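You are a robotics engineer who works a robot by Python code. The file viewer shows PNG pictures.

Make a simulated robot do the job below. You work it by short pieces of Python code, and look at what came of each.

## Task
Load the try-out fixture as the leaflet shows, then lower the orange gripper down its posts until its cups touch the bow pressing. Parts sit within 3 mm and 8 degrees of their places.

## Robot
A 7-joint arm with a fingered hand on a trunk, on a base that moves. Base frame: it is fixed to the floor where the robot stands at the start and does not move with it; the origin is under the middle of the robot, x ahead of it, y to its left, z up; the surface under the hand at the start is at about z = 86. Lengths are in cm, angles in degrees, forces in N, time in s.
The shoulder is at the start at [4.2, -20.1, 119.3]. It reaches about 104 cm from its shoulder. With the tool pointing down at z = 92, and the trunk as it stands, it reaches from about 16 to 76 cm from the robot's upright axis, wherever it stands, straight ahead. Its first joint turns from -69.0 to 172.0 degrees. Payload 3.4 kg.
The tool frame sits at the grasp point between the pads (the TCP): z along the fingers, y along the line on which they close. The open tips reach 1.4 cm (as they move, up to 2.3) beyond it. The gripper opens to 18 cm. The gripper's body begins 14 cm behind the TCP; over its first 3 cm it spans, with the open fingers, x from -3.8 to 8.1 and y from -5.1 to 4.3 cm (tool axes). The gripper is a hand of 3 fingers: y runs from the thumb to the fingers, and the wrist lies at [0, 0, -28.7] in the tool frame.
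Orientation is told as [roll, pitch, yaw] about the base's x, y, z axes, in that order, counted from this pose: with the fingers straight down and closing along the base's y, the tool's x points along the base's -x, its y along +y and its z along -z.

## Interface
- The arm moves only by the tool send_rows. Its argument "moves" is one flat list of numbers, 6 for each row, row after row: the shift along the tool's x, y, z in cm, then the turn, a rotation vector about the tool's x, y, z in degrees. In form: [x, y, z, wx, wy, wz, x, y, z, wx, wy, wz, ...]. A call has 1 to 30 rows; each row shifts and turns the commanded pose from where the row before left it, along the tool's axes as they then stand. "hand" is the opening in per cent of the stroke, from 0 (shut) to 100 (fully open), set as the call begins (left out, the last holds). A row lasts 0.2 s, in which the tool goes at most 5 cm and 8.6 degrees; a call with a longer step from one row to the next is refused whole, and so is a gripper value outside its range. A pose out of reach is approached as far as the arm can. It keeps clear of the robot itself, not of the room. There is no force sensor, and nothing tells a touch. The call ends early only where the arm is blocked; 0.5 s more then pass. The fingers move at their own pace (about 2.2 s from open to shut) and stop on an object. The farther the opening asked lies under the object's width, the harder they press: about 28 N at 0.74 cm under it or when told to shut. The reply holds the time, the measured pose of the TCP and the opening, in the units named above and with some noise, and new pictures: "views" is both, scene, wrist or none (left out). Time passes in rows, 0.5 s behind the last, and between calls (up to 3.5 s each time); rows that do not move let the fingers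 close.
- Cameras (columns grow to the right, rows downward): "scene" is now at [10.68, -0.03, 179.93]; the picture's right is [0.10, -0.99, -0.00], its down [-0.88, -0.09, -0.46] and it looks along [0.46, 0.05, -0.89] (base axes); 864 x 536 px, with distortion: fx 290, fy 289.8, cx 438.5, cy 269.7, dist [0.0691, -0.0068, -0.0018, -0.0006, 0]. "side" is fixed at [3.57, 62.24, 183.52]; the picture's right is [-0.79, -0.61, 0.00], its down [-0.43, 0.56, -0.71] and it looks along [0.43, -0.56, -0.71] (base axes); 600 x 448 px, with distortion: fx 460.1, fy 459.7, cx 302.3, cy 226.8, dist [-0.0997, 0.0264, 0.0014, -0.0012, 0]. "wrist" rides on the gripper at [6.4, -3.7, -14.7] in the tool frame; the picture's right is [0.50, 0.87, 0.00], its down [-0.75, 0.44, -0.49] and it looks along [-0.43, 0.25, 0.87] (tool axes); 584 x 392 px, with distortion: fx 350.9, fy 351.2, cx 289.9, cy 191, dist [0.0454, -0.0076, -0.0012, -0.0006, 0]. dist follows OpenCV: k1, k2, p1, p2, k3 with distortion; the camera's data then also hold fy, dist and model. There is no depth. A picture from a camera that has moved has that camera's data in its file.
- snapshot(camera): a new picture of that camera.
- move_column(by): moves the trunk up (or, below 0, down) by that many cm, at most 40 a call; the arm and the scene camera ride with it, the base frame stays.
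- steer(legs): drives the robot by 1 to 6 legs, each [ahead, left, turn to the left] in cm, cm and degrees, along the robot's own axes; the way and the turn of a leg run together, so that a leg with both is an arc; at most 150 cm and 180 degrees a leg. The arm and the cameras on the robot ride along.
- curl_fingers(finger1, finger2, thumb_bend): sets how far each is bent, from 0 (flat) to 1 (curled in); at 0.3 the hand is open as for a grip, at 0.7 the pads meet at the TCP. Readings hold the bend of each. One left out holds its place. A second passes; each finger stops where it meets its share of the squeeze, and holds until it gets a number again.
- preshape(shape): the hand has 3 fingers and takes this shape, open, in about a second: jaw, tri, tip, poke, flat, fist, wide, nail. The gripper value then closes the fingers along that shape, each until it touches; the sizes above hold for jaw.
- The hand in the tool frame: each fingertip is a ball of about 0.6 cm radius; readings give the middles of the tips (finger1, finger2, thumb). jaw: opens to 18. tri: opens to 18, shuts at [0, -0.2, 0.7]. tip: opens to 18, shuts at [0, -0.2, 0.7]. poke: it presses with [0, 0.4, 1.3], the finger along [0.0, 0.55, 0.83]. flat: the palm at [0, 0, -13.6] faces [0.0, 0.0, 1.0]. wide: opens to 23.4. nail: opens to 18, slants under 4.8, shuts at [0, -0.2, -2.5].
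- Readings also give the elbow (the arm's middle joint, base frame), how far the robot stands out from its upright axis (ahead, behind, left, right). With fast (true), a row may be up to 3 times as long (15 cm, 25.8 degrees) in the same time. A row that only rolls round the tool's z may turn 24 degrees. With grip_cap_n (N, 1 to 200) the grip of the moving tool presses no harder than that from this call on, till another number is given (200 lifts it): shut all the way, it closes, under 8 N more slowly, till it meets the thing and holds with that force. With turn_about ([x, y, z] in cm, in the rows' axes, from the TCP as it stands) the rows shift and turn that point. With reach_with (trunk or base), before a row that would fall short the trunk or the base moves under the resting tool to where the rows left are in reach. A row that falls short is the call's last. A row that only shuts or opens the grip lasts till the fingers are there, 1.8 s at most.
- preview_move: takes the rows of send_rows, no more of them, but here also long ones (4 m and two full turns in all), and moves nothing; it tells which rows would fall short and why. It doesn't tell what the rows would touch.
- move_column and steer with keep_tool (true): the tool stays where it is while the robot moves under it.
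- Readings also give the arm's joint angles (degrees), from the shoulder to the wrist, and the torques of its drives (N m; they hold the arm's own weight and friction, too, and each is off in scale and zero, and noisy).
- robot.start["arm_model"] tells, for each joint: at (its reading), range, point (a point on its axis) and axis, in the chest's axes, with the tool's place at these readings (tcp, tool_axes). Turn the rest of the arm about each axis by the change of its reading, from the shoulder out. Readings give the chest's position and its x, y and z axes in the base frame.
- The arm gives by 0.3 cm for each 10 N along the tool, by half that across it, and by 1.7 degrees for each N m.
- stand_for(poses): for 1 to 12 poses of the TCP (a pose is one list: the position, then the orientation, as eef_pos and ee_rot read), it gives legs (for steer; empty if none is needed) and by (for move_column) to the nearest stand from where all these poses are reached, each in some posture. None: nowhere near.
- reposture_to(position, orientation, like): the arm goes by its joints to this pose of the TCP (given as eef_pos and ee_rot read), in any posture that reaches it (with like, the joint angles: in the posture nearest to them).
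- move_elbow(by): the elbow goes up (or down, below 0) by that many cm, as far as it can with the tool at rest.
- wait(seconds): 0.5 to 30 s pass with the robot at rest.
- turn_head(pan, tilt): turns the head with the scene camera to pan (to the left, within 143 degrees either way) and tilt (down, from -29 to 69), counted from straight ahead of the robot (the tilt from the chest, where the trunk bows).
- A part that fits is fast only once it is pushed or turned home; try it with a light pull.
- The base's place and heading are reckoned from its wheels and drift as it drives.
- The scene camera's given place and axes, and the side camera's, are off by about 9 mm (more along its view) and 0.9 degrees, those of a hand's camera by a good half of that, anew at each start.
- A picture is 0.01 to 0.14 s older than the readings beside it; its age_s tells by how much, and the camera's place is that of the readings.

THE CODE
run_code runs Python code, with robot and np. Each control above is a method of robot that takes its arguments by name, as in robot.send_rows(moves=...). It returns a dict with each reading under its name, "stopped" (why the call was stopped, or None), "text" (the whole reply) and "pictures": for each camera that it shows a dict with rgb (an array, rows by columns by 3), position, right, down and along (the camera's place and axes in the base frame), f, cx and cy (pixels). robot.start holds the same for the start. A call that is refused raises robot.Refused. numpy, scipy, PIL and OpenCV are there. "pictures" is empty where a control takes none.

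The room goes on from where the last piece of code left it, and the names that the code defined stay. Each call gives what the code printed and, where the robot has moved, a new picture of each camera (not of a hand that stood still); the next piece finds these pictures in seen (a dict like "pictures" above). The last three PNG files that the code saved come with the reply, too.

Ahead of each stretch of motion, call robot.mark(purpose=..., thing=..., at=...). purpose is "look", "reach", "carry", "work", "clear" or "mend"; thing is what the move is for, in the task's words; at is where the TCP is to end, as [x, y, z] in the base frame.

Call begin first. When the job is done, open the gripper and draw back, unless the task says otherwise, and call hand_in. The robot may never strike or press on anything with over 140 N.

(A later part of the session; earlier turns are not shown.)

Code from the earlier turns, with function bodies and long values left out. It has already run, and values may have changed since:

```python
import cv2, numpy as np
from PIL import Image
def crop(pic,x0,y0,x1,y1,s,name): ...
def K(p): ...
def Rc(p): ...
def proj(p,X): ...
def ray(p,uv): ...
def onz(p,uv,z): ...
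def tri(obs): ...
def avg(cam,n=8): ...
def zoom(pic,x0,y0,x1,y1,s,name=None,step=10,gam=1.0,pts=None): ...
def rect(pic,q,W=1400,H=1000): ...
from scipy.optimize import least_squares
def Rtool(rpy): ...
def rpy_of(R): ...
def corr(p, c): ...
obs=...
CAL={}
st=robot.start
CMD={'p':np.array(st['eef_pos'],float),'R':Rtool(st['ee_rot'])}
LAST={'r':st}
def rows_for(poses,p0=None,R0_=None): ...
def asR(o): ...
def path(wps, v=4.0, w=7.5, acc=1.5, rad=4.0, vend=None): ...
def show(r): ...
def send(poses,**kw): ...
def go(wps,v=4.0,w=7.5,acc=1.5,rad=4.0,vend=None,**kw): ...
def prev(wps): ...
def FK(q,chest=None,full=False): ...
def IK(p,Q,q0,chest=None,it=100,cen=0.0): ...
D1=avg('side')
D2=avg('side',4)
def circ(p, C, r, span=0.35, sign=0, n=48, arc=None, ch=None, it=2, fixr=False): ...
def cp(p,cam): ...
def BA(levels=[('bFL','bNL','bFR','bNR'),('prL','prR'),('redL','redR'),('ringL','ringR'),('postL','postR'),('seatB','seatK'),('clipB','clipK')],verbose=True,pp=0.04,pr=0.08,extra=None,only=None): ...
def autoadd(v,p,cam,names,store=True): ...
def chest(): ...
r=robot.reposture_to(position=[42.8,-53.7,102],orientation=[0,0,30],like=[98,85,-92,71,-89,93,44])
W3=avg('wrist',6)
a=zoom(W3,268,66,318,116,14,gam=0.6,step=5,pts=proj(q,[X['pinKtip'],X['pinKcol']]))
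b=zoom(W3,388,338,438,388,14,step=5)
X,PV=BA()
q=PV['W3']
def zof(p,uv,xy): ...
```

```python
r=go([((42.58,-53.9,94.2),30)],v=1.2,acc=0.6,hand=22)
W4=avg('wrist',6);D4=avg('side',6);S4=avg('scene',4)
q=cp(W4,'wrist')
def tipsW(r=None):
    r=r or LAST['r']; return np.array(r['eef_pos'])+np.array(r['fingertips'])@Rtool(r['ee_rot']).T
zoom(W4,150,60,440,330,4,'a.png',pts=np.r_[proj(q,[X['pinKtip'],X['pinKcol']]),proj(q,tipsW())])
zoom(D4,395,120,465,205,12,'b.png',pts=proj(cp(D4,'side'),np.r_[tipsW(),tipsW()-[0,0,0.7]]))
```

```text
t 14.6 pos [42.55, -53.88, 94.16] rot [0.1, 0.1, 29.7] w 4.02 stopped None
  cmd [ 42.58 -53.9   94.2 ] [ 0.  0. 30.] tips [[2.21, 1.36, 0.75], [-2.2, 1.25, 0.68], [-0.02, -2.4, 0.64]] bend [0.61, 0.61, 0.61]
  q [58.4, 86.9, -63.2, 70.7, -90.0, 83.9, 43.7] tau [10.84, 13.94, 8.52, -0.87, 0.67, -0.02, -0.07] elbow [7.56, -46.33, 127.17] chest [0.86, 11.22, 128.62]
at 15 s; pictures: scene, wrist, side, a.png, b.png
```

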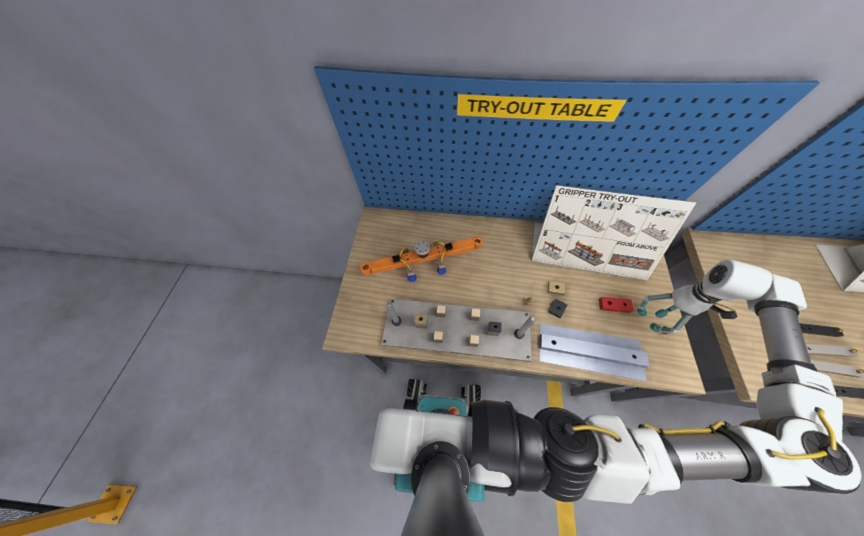

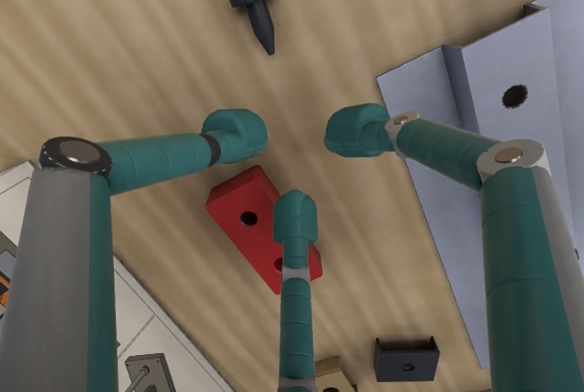

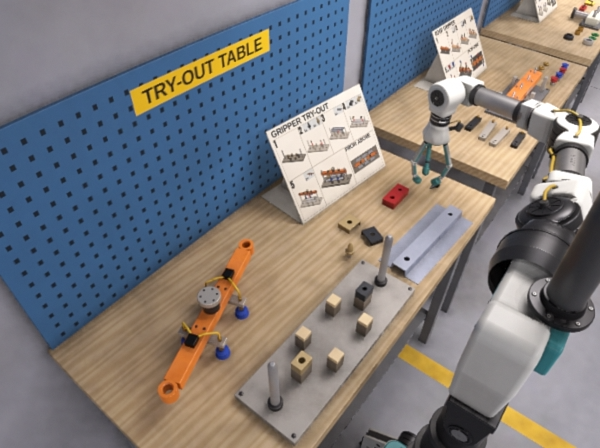

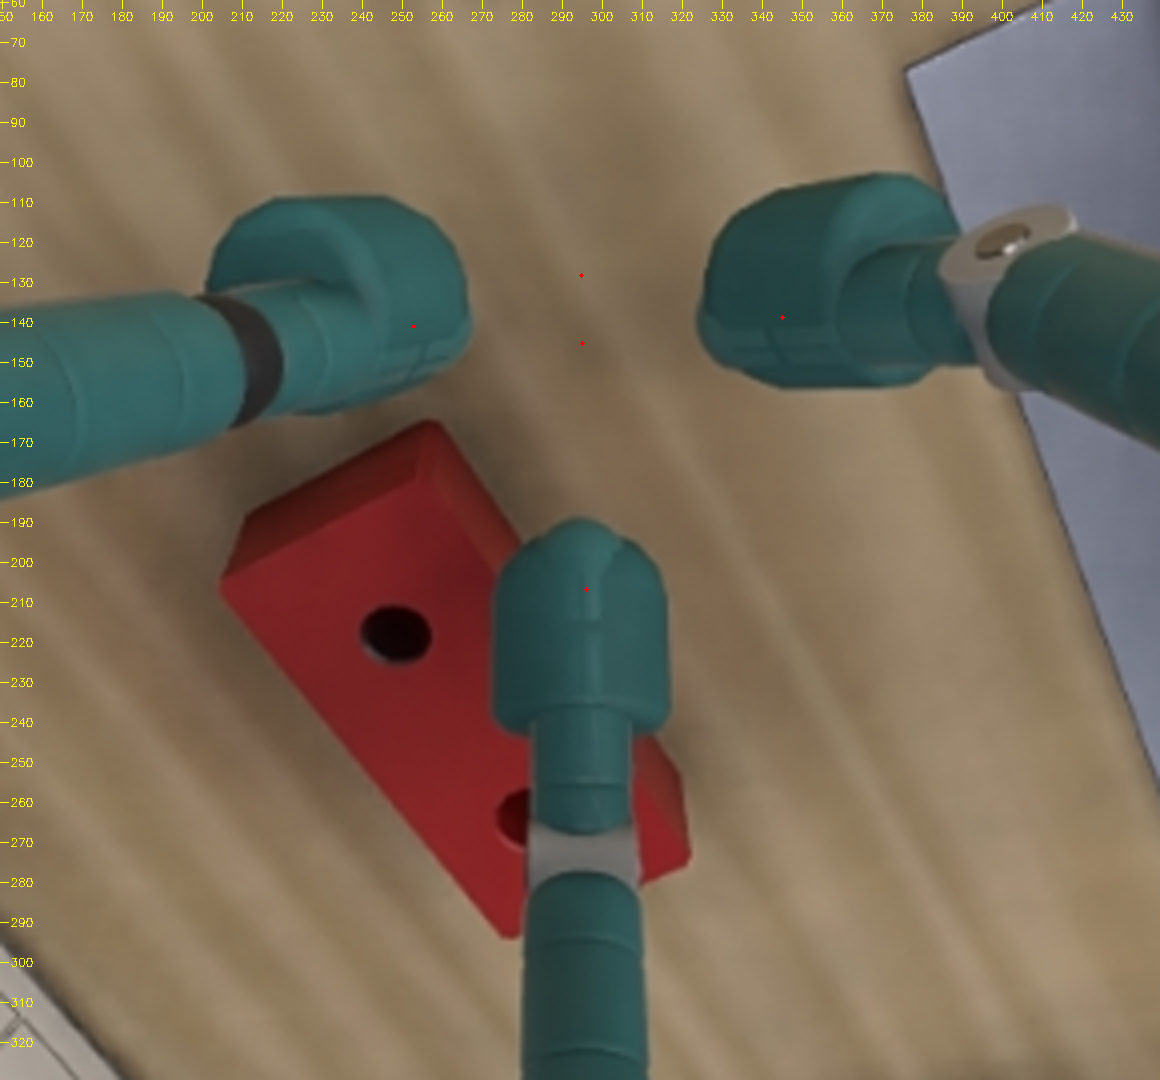

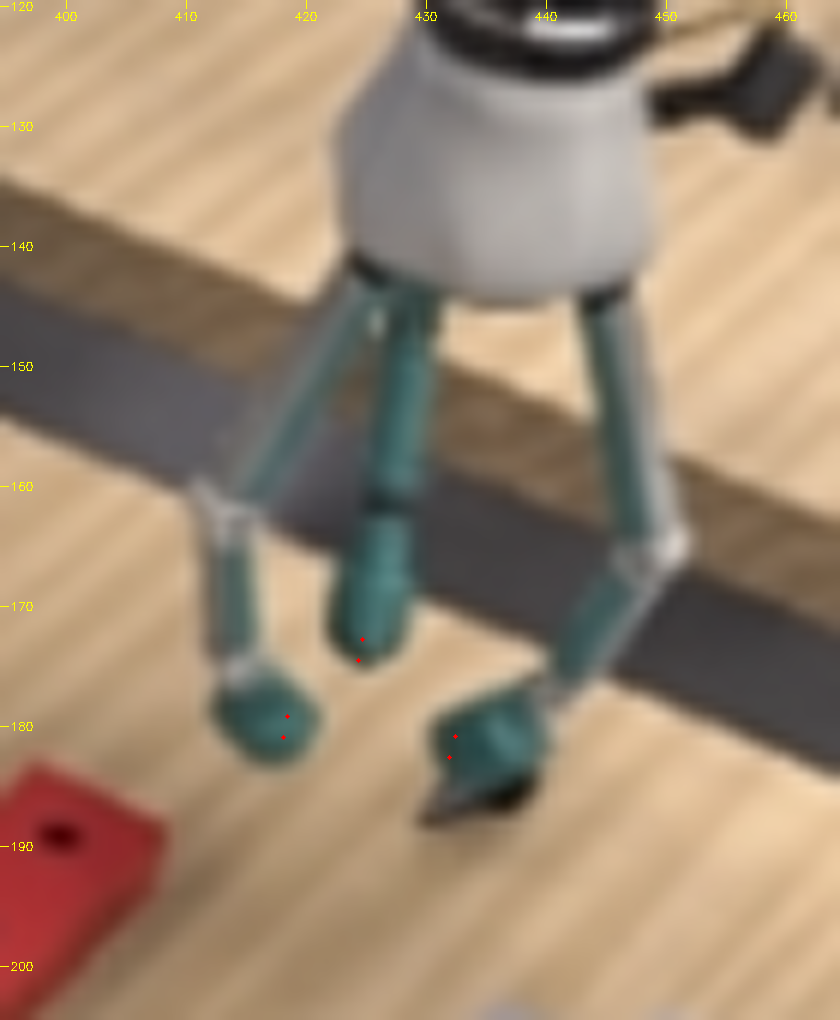

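```python
zoom(W4,200,0,320,70,10,'a.png',gam=0.6,step=5)
zoom(S4,520,270,700,390,7,'b.png',gam=0.8)
autoadd('W4',W4,'wrist',['clipK','redR','prR'])
d=np.abs(D4['rgb'].astype(int)-D1['rgb']).max(2)
a=zoom(D4,320,160,500,280,5);b=zoom(D2,320,160,500,280,5)
Image.fromarray(np.hstack([a,b])).save('c.png')
print(LAST['r']['text'])
```

```text
W4 clipK [0.2  0.02 0.  ] 0.64 0.018 [407.2 366.9]
W4 redR [ 0.12 -0.06  0.  ] 0.61 0.017 [248.7 218.1]
W4 prR [ 0.09 -0.02  0.  ] 0.68 0.008 [514.4  96.3]
time: 14.6
eef_pos: [42.55, -53.88, 94.16]
ee_rot: [0.1, 0.1, 29.7]
width: 4.02
shape: jaw
bend: [0.61, 0.61, 0.61]
fingertips: [[2.21, 1.36, 0.75], [-2.2, 1.25, 0.68], [-0.02, -2.4, 0.64]]
joint angles: [58.4, 86.9, -63.2, 70.7, -90.0, 83.9, 43.7]
joint torques: [10.84, 13.94, 8.52, -0.87, 0.67, -0.02, -0.07]
elbow: [7.56, -46.33, 127.17]
joints allow a turn about the tool's z of: [130.0, -210.0]
trunk travel left (down, up): [-39.3, 15.0]
robot x, y, heading: [0.23, 11.89, -0.1]
stands out: [47.1, 25.7, 25.6, 77.0]
chest position: [0.86, 11.22, 128.62]
chest axes: [[0.9998, 0.0, -0.0189], [0.0002, 1.0, 0.007], [0.0189, -0.007, 0.9998]]
head pan, tilt: [5.9, 62.5]
at 15 s; pictures: a.png, b.png, c.png
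```

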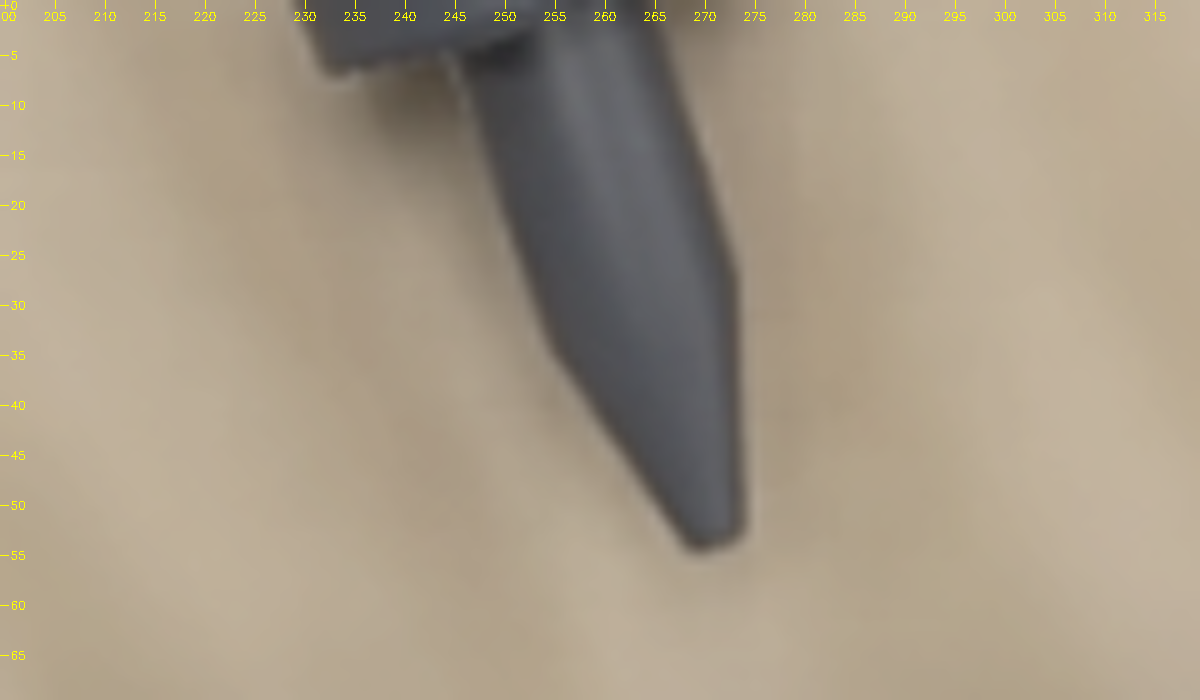

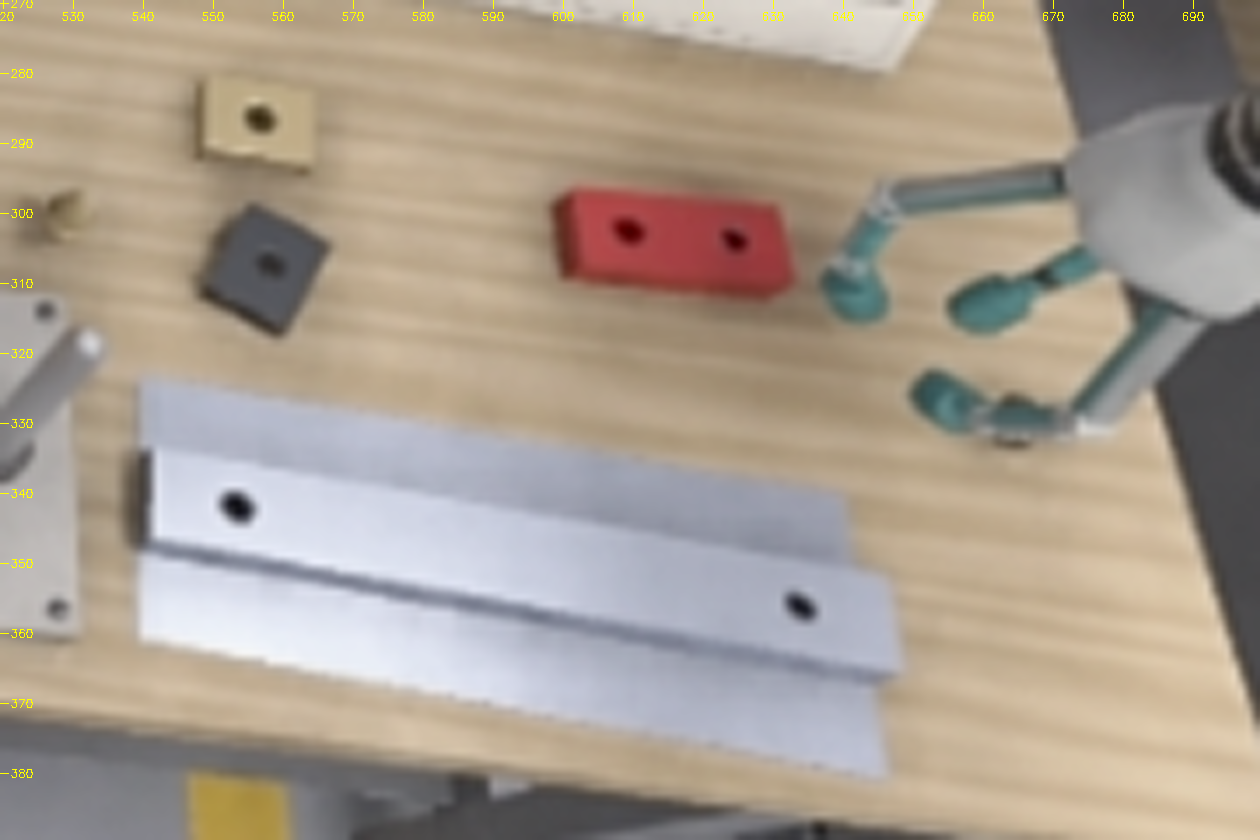

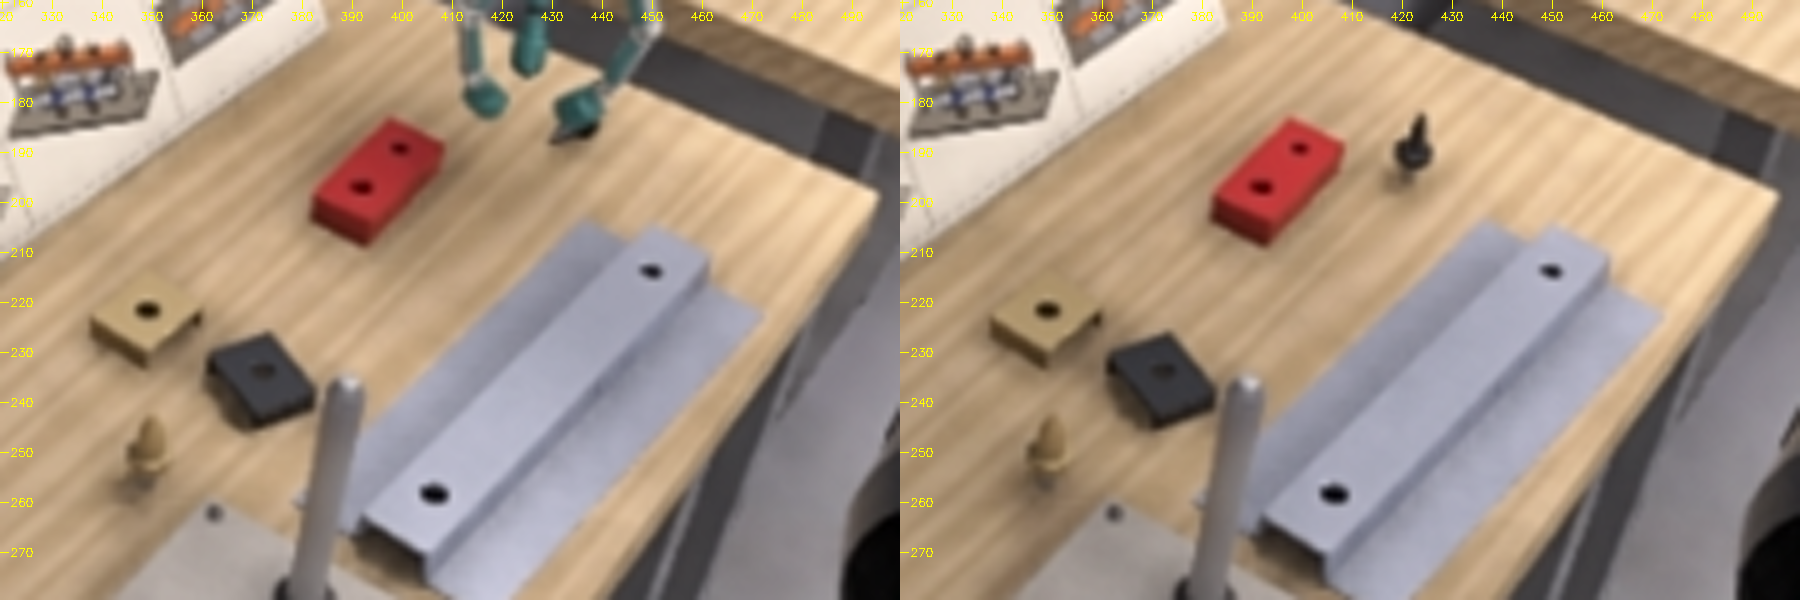

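```python
X,PV=BA(only=['seatK','seatB','redR','prR'])
q=PV['W4']; dq=cp(D4,'side'); sq=cp(S4,'scene')
print('tip',tri([(q,(271,53.6)),(dq,(430,187.8))]))
print('collar',onz(sq,(664.5,329.5),87.3), onz(q,(252,-4),87.3))
a=zoom(W4,190,95,280,175,8,gam=0.7);b=zoom(W4,315,95,425,175,8,gam=0.7)
Image.fromarray(np.hstack([a,b])).save('a.png')
a=zoom(W4,265,180,325,290,8,gam=0.7);b=zoom(D4,405,155,455,199,20,gam=0.7,step=5)
Image.fromarray(np.hstack([a,b])).save('b.png')
zoom(S4,630,288,695,340,20,'c.png',gam=0.7,step=5)
```

```text
cost 33.1 n 133
scene [ 0.01  0.91  0.52 -0.24  0.01  0.42] [0.28 0.34 0.42 0.21 0.17 0.16]
side [ 0.15 -0.41  0.63  0.63  0.2  -0.23] [0.33 0.39 0.46 0.16 0.12 0.19]
wrist [-0.28  0.18 -0.09 -0.25  0.14  0.23] [0.15 0.22 0.36 0.15 0.19 0.14]
   S0 [ 0.06  0.05 -0.11  0.03 -0.06  0.06]
   W0 [-0.1   0.08  0.05 -0.1   0.09  0.07]
   W1 [ 0.02  0.01 -0.01 -0.01  0.07  0.  ]
   W2 [-0.01 -0.01  0.01  0.02 -0.05  0.02]
   S2 [-0.    0.    0.   -0.01  0.01 -0.  ]
   W3 [-0.04  0.01 -0.02 -0.03 -0.09  0.02]
   W4 [ 0.03 -0.    0.01  0.02  0.06 -0.05]
seatB [34.47 21.39 94.25] [0.22 0.22 0.41] S0:-0.1,0.1 D0:-0.0,-0.0 S2:0.1,-0.0
seatK [34.23 -3.52 94.25] [0.17 0.16 0.41] S0:-0.1,-0.1 D0:-0.1,0.0 W0:-0.2,-0.1 W1:0.3,-0.0 S2:0.2,-0.0
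prR [ 30.55 -48.87  88.29] [0.14 0.13 0.41] S0:-0.0,-0.1 D0:0.1,-0.1 S2:-0.2,0.0 W3:0.1,-0.1 W4:-0.1,0.0
redR [ 48.76 -49.58  88.21] [0.11 0.11 0.42] S0:0.0,0.1 D0:-0.0,0.2 W2:-0.2,-0.1 S2:-0.1,0.0 W3:-0.2,0.1 W4:0.1,0.1
tip (array([ 41.62339676, -58.03802622,  87.05321261]), [array([ 0.6, -0.6]), array([-0.1, -0.1])])
collar [[ 41.03396502 -61.17385592  87.3       ]] [[ 41.00191948 -60.99814334  87.3       ]]
at 15 s; pictures: a.png, b.png, c.png
```

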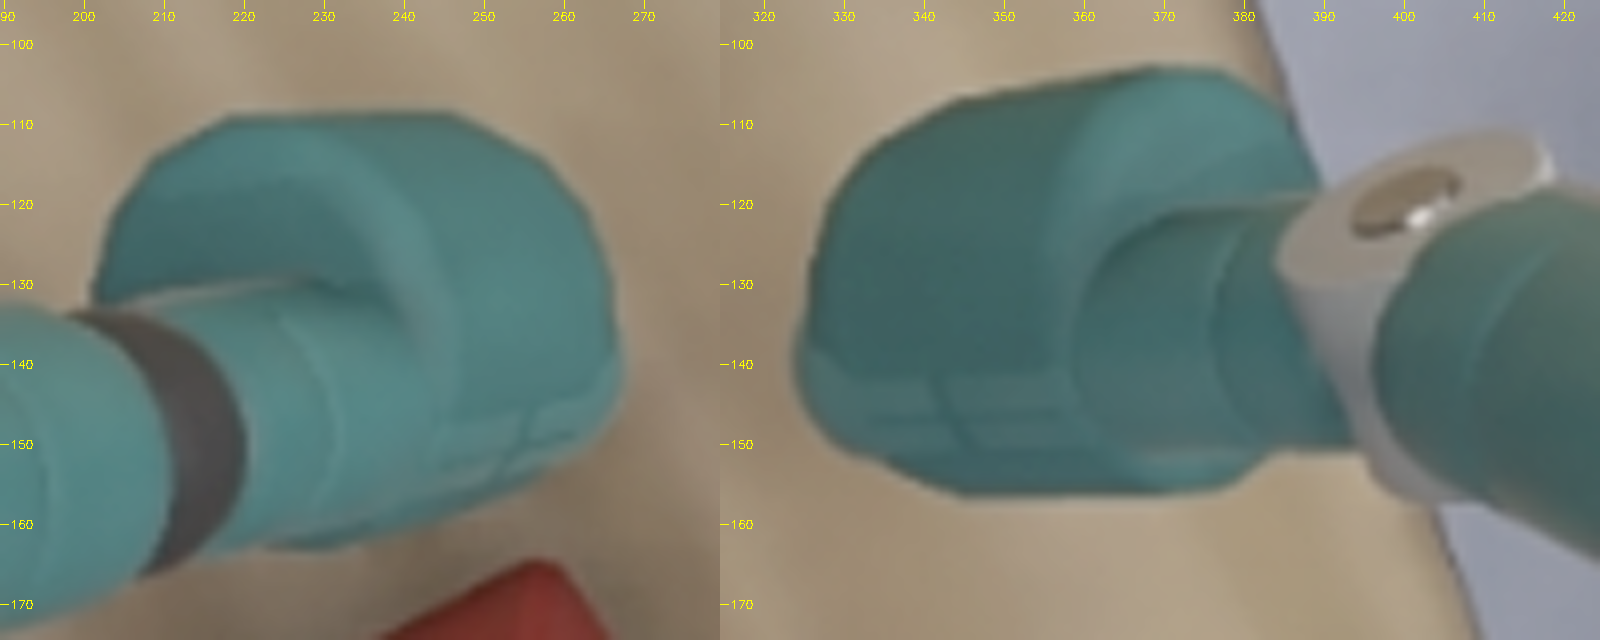

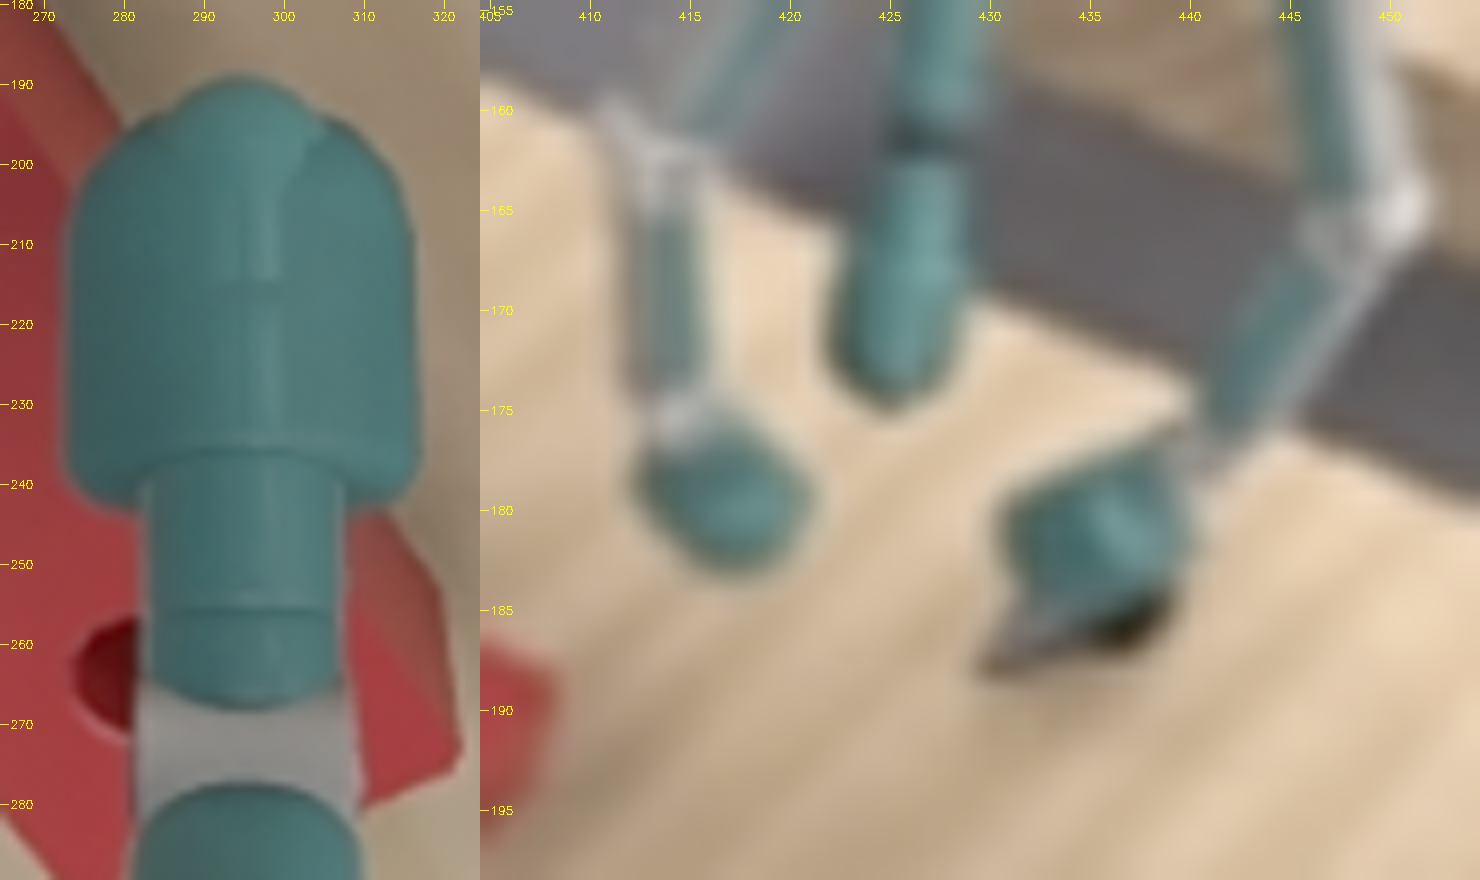

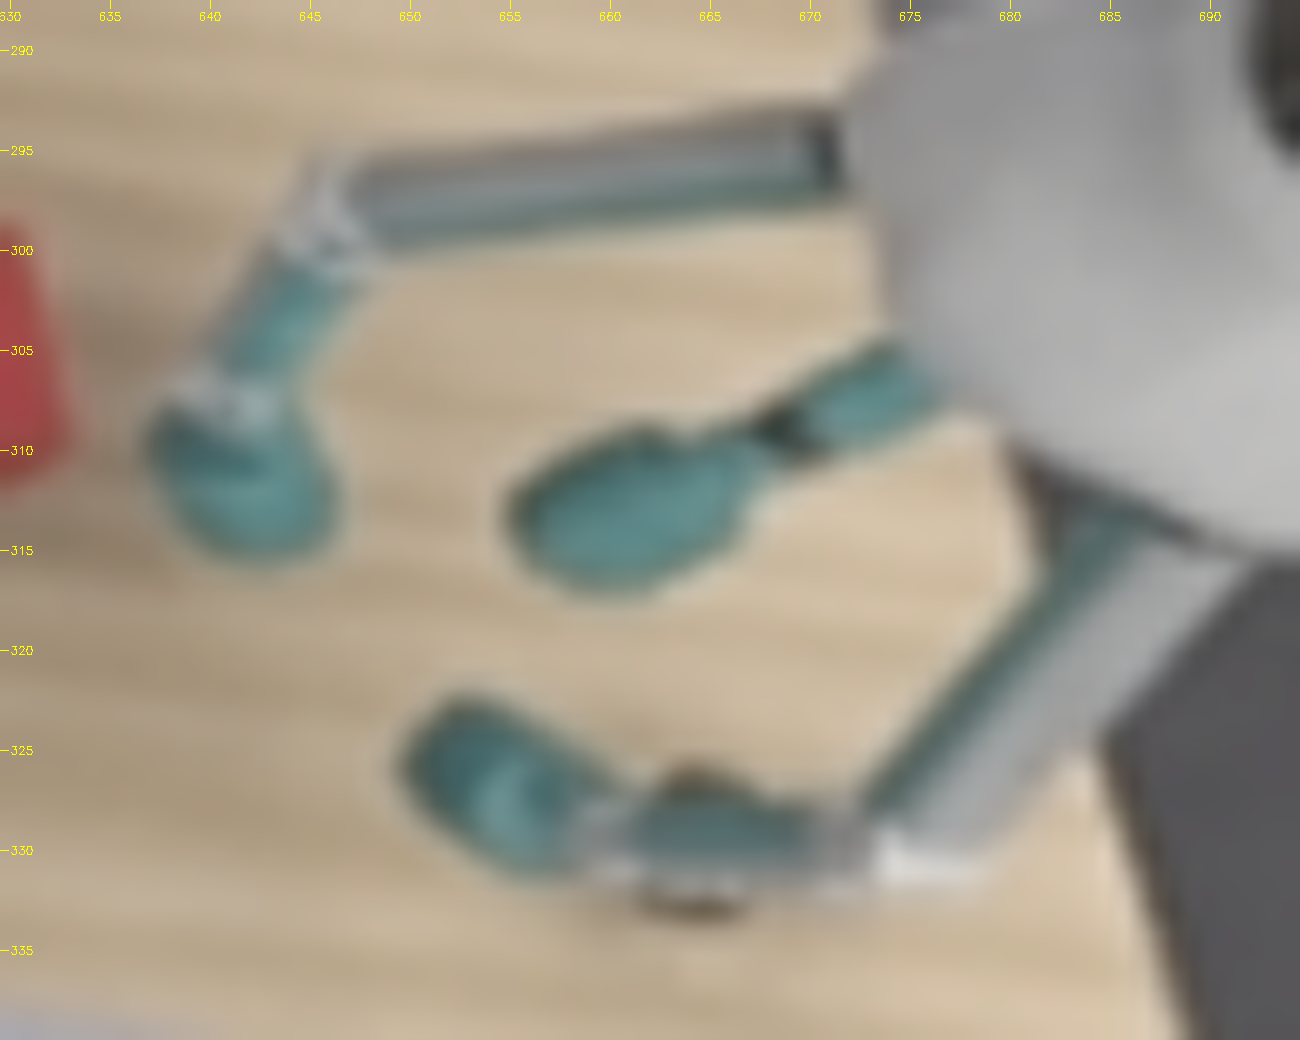

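```python
def teal_contour(p,box):
    im=p['rgb'].astype(float); T=(im[:,:,1]-im[:,:,0])/(im[:,:,1]+im[:,:,0]+20)
    x0,y0,x1,y1=box; s=4
    T=cv2.resize(T[y0:y1,x0:x1].astype(np.float32),None,fx=s,fy=s,interpolation=cv2.INTER_CUBIC)
    cs,_=cv2.findContours((T>0.07).astype(np.uint8),cv2.RETR_EXTERNAL,cv2.CHAIN_APPROX_NONE)
    c=max(cs,key=len)[:,0,:]/s+0.5/s-0.5+[x0,y0]
    m=(c[:,0]>x0+1)&(c[:,0]<x1-2)&(c[:,1]>y0+1)&(c[:,1]<y1-2)
    return c[m][::8]
# nominal camera in tool frame
def cam_in_tool(p,r):
    Rt=Rtool(r['ee_rot']);Pt=np.array(r['eef_pos']);q=dict(p)
    q['position']=Rt.T@(p['position']-Pt)
    for k in('right','down','along'): q[k]=Rt.T@p[k]
    return q
r4=LAST['r']
WT=cam_in_tool(W4,r4); print({k:WT[k].round(3) for k in('position','right','down','along')})
WT['position']=np.array([6.4,-3.7,-14.7]); 
az=np.radians(-30);t=np.radians(29.53)
WT['right']=np.array([-np.sin(az),np.cos(az),0]);WT['along']=np.array([-np.sin(t)*np.cos(az),-np.sin(t)*np.sin(az),np.cos(t)]);WT['down']=np.cross(WT['along'],WT['right'])
print({k:WT[k].round(3) for k in('position','right','down','along')})
cT=teal_contour(W4,(195,100,275,170)); cT=cT[(cT[:,1]<131)|(cT[:,0]>228)]
c1=teal_contour(W4,(315,98,388,162)); c1=c1[(c1[:,0]<381)|(c1[:,1]<114)]
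c2=teal_contour(W4,(265,182,325,243))
oT=teal_contour(W3,(20,10,120,72)); oT=oT[(oT[:,1]<68)]
o1=teal_contour(W3,(470,10,575,72)); o1=o1[(o1[:,1]<47)|(o1[:,0]<495)]
o2=teal_contour(W3,(266,283,322,335))
a=zoom(W4,190,90,400,250,4,pts=np.r_[cT,c1,c2])
Image.fromarray(a).save('a.png')
zoom(W3,0,0,584,392,2,'b.png',pts=np.r_[oT,o1,o2],step=50)
```

```text
{'position': array([  6.464,  -3.773, -14.785]), 'right': array([0.499, 0.866, 0.002]), 'down': array([-0.753,  0.435, -0.494]), 'along': array([-0.429,  0.245,  0.869])}
{'position': array([  6.4,  -3.7, -14.7]), 'right': array([0.5  , 0.866, 0.   ]), 'down': array([-0.754,  0.435, -0.493]), 'along': array([-0.427,  0.246,  0.87 ])}
at 15 s; pictures: a.png, b.png
```

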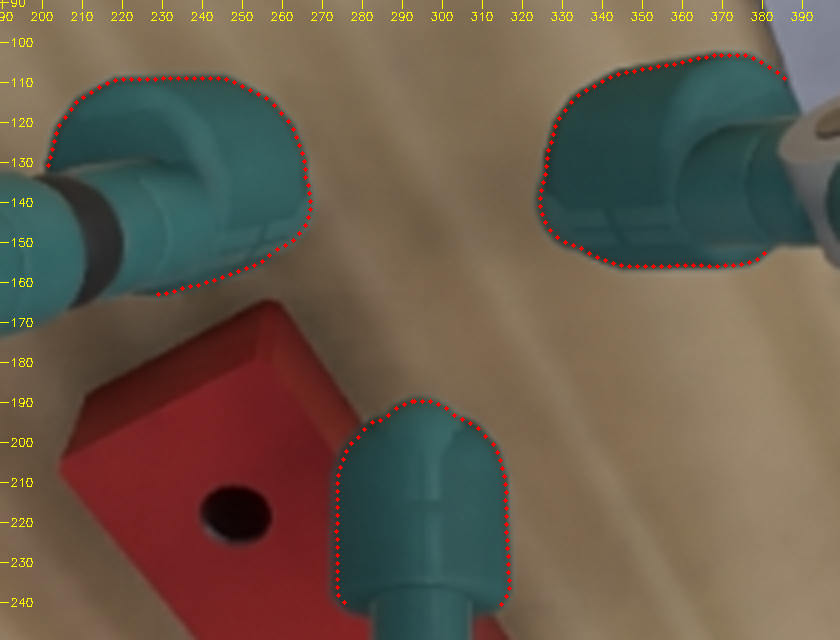

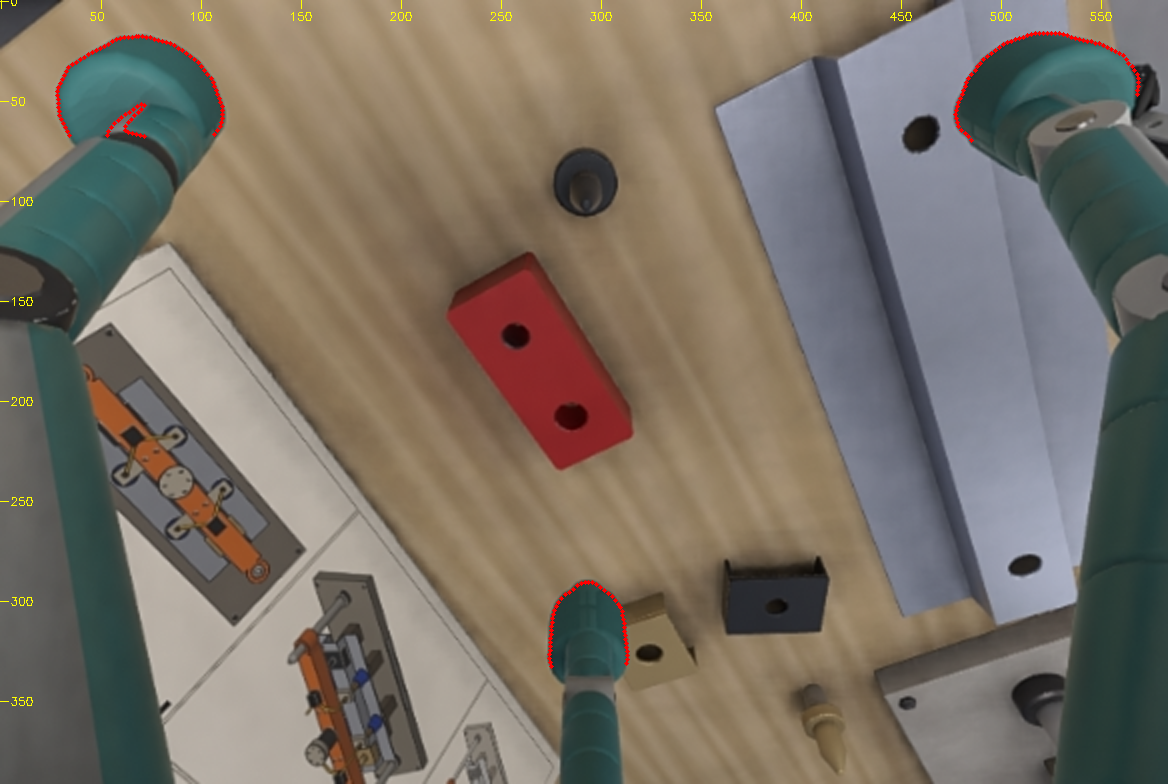

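```python
oT=oT[~((oT[:,0]>45)&(oT[:,0]<85)&(oT[:,1]>45))]
UD=np.array([[0.866,0.5,0],[-0.866,0.5,0],[0,-1,0]])
def finger_sdf(Pp,B,u,s,g):
    # B ball centre, u outward unit, s slant (rad)
    d=-u*np.sin(s)+np.array([0,0,1.])*np.cos(s); n=u*np.cos(s)+np.array([0,0,1.])*np.sin(s); w=np.cross(d,n)
    Y=Pp-B; a=Y@d; b=Y@n; c=Y@w
    rb,Rc_,off,a1,a2,rho1,rho2=g
    cap=np.sqrt((a-np.clip(a,-3,0))**2+b*b+c*c)-rb
    rr=np.sqrt((b-off)**2+c*c)
    mid=(a1+a2)/2; rho=np.where(a>mid,rho1,rho2)
    qx=rr-(Rc_-rho); qy=np.abs(a-mid)-((a1-a2)/2-rho)
    cyl=np.minimum(np.maximum(qx,qy),0)+np.hypot(np.maximum(qx,0),np.maximum(qy,0))-rho
    return np.minimum(cap,cyl)
tipsO=np.array(st['fingertips']);tipsC=np.array(r4['fingertips'])
sets=[(o1,0,0),(o2,1,0),(oT,2,0),(c1,0,1),(c2,1,1),(cT,2,1)]
def fres(x,ret=False):
    c=x[:6]; g=x[6:13]; sl=np.radians(x[13:15]); dB=x[15:17]; dF=x[17:26].reshape(3,3); dth=x[26]
    q=corr(WT,c); r=[]
    for pts,i,k in sets:
        s=sl[k]+(np.radians(dth) if i==2 else 0); u=UD[i]
        d=-u*np.sin(s)+np.array([0,0,1.])*np.cos(s); n=u*np.cos(s)+np.array([0,0,1.])*np.sin(s)
        B=(tipsO if k==0 else tipsC)[i]+dB[0]*d+dB[1]*n+dF[i]
        D=ray(q,pts); t0=(B-q['position'])@D.T
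        ts=t0[:,None]+np.linspace(-3,2,101)[None]
        Pp=q['position']+ts[:,:,None]*D[:,None,:]
        r+=list((finger_sdf(Pp,B,u,s,g).min(1)+0.02)/0.06)
    r+=list((c-CAL['wrist'])/np.array([.15,.22,.36,.15,.19,.15]))+list(dF.ravel()/0.06)+list(dB/0.3)+[(g[0]-0.6)/0.05,dth/3]
    return np.array(r)
x0=np.r_[CAL['wrist'],[0.6,1.1,0.5,0.5,-1.8,0.6,0.2],[5,45],0,0,np.zeros(9),0]
s=least_squares(fres,x0,loss='soft_l1',diff_step=None,x_scale=1.0,max_nfev=60)
FX=s.x;print(s.cost,len(s.fun)); print('cam',FX[:6].round(2),'geom',FX[6:13].round(2),'slant',FX[13:15].round(1),'dB',FX[15:17].round(2),'dF',FX[17:26].round(2),FX[26].round(1))
print('sd',np.sqrt(np.diag(np.linalg.inv(s.jac.T@s.jac))).round(2))
import matplotlib; matplotlib.use('Agg'); import matplotlib.pyplot as plt
fig,ax=plt.subplots(1,2,figsize=(12,6))
for k in (0,1):
    sl=np.radians(FX[13+k]);u=UD[1];d=-u*np.sin(sl)+np.array([0,0,1.])*np.cos(sl); n=u*np.cos(sl)+np.array([0,0,1.])*np.sin(sl)
    B=(tipsO if k==0 else tipsC)[1]+FX[15]*d+FX[16]*n
    rb=B@u; rr,zz=np.meshgrid(np.linspace(rb-2,rb+4,200),np.linspace(-3,3,200))
    Pp=rr[...,None]*u+zz[...,None]*np.array([0,0,1.])
    F=finger_sdf(Pp,B,u,sl,FX[6:13]); ax[k].contour(rr,zz,F,[0]); ax[k].plot((tipsO if k==0 else tipsC)[1]@u,(tipsO if k==0 else tipsC)[1][2],'r+'); ax[k].set_aspect('equal'); ax[k].invert_yaxis(); ax[k].grid()
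    print('max z',zz[F<0].max(),'min r',rr[F<0].min())
plt.savefig('a.png')
```

```text
18.808099208486585 402
cam [-0.3   0.05  0.02 -0.32  0.18 -0.32] geom [ 6.1000e-01  1.1600e+00  5.3000e-01  6.0000e-01 -1.8900e+00  9.9000e-01
 -7.4907e+02] slant [-3.1 41.5] dB [0.39 0.04] dF [-0.   -0.11 -0.03  0.01  0.05  0.04 -0.01  0.02 -0.01] -10.1
Traceback (most recent call last):
  File "code24", line 33, in <module>
    print('sd',np.sqrt(np.diag(np.linalg.inv(s.jac.T@s.jac))).round(2))
                               ~~~~~~~~~~~~~^^^^^^^^^^^^^^^
numpy.linalg.LinAlgError: Singular matrix
at 15 s; pictures: none, as the robot has not moved
```

```python
lb=np.full(27,-np.inf);ub=np.full(27,np.inf);lb[11]=0.2;ub[11]=1.15;lb[12]=0.05;ub[12]=0.5
x0=FX.copy();x0[12]=0.2;x0[11]=0.9
s=least_squares(fres,x0,loss='soft_l1',bounds=(lb,ub),max_nfev=60)
FX=s.x;print(s.cost,len(s.fun)); print('cam',FX[:6].round(2),'geom',FX[6:13].round(2),'slant',FX[13:15].round(1),'dB',FX[15:17].round(2),'dF',FX[17:26].round(2),FX[26].round(1))
print('sd',np.sqrt(np.diag(np.linalg.pinv(s.jac.T@s.jac))).round(2))
img=np.full((600,1200,3),255,np.uint8)
for k in (0,1):
    sl=np.radians(FX[13+k]);u=UD[1];d=-u*np.sin(sl)+np.array([0,0,1.])*np.cos(sl); n=u*np.cos(sl)+np.array([0,0,1.])*np.sin(sl)
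    T_=(tipsO if k==0 else tipsC)[1]
    B=T_+FX[15]*d+FX[16]*n
    rb=T_@u; rr,zz=np.meshgrid(np.linspace(rb-2,rb+4,600),np.linspace(-3,3,600))
    Pp=rr[...,None]*u+zz[...,None]*np.array([0,0,1.])
    F=finger_sdf(Pp,B,u,sl,FX[6:13]); img[:,600*k:600*k+600][F<0]=(60,150,140)
    cv2.circle(img,(600*k+200,int(300+100*T_[2])),60,(255,0,0),1)
    print('max z',zz[F<0].max(),'min r - reported',rr[F<0].min()-rb)
img[::100]=0;img[:,::100]=0
Image.fromarray(img).save('a.png')
```

```text
18.962206336208805 402
cam [-0.31  0.05 -0.01 -0.31  0.2  -0.33] geom [ 0.61  1.16  0.53  0.58 -2.06  0.97  0.22] slant [-2.8 41.3] dB [0.42 0.07] dF [-0.   -0.11 -0.03  0.01  0.05  0.04 -0.01  0.02 -0.01] -10.3
sd [0.07 0.06 0.1  0.14 0.16 0.09 0.04 0.01 0.05 0.09 0.19 0.13 0.25 1.24
 1.34 0.09 0.07 0.05 0.07 0.05 0.05 0.06 0.06 0.04 0.05 0.05 1.27]
max z 1.72787979966611 min r - reported -0.6677796327212029
max z 2.1786310517529213 min r - reported -0.8280467445742905
at 15 s; pictures: a.png
```

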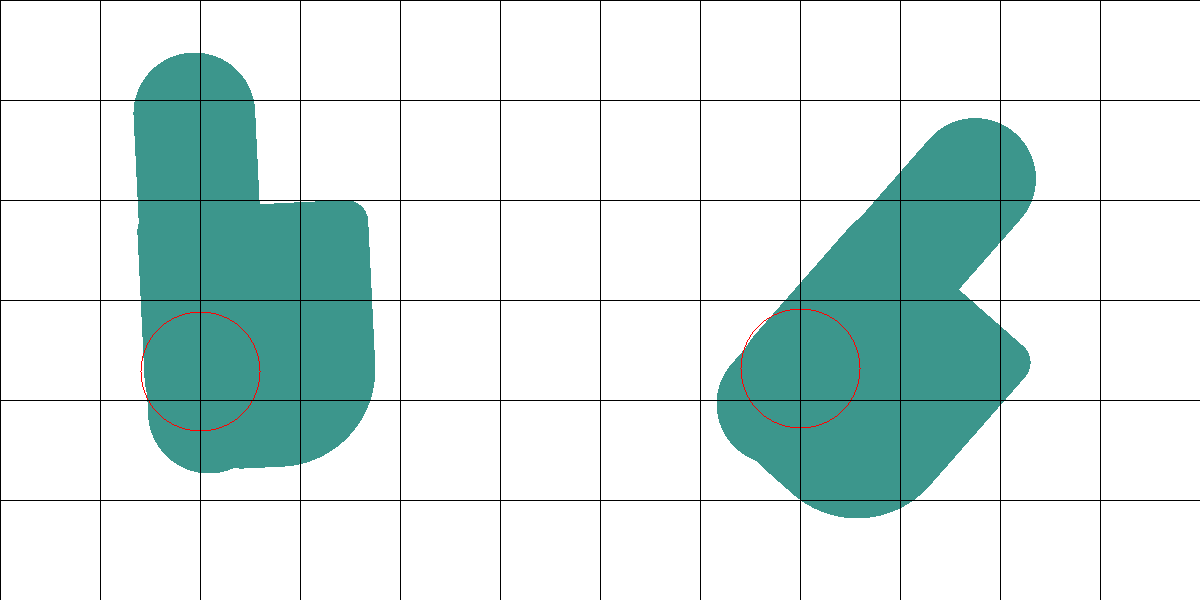

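```python
robot.mark(purpose='mend',thing='black locating pin, fallen on its side',at=[41.3,-59.3,88.5])
r=robot.curl_fingers(finger2=1.0); show(r)
W5=avg('wrist',4);D5=avg('side',6);S5=avg('scene',6)
a=zoom(D5,395,120,465,205,10);b=zoom(S5,625,275,710,360,10)
Image.fromarray(np.hstack([a,b])).save('a.png')
```

```text
t 16.2 pos [42.55, -53.88, 94.16] rot [0.1, 0.1, 29.7] w 3.0 stopped None
  cmd [ 42.58 -53.9   94.2 ] [ 0.  0. 30.] tips [[2.28, 1.34, 0.69], [3.65, -2.08, -3.51], [-0.09, -2.66, 0.78]] bend [0.61, 0.89, 0.62]
  q [58.4, 86.9, -63.2, 70.7, -90.0, 83.9, 43.7] tau [11.42, 13.38, 8.17, -1.03, 0.6, 0.01, -0.06] elbow [7.56, -46.33, 127.17] chest [0.86, 11.23, 128.62]
at 16 s; pictures: scene, wrist, side, a.png
```

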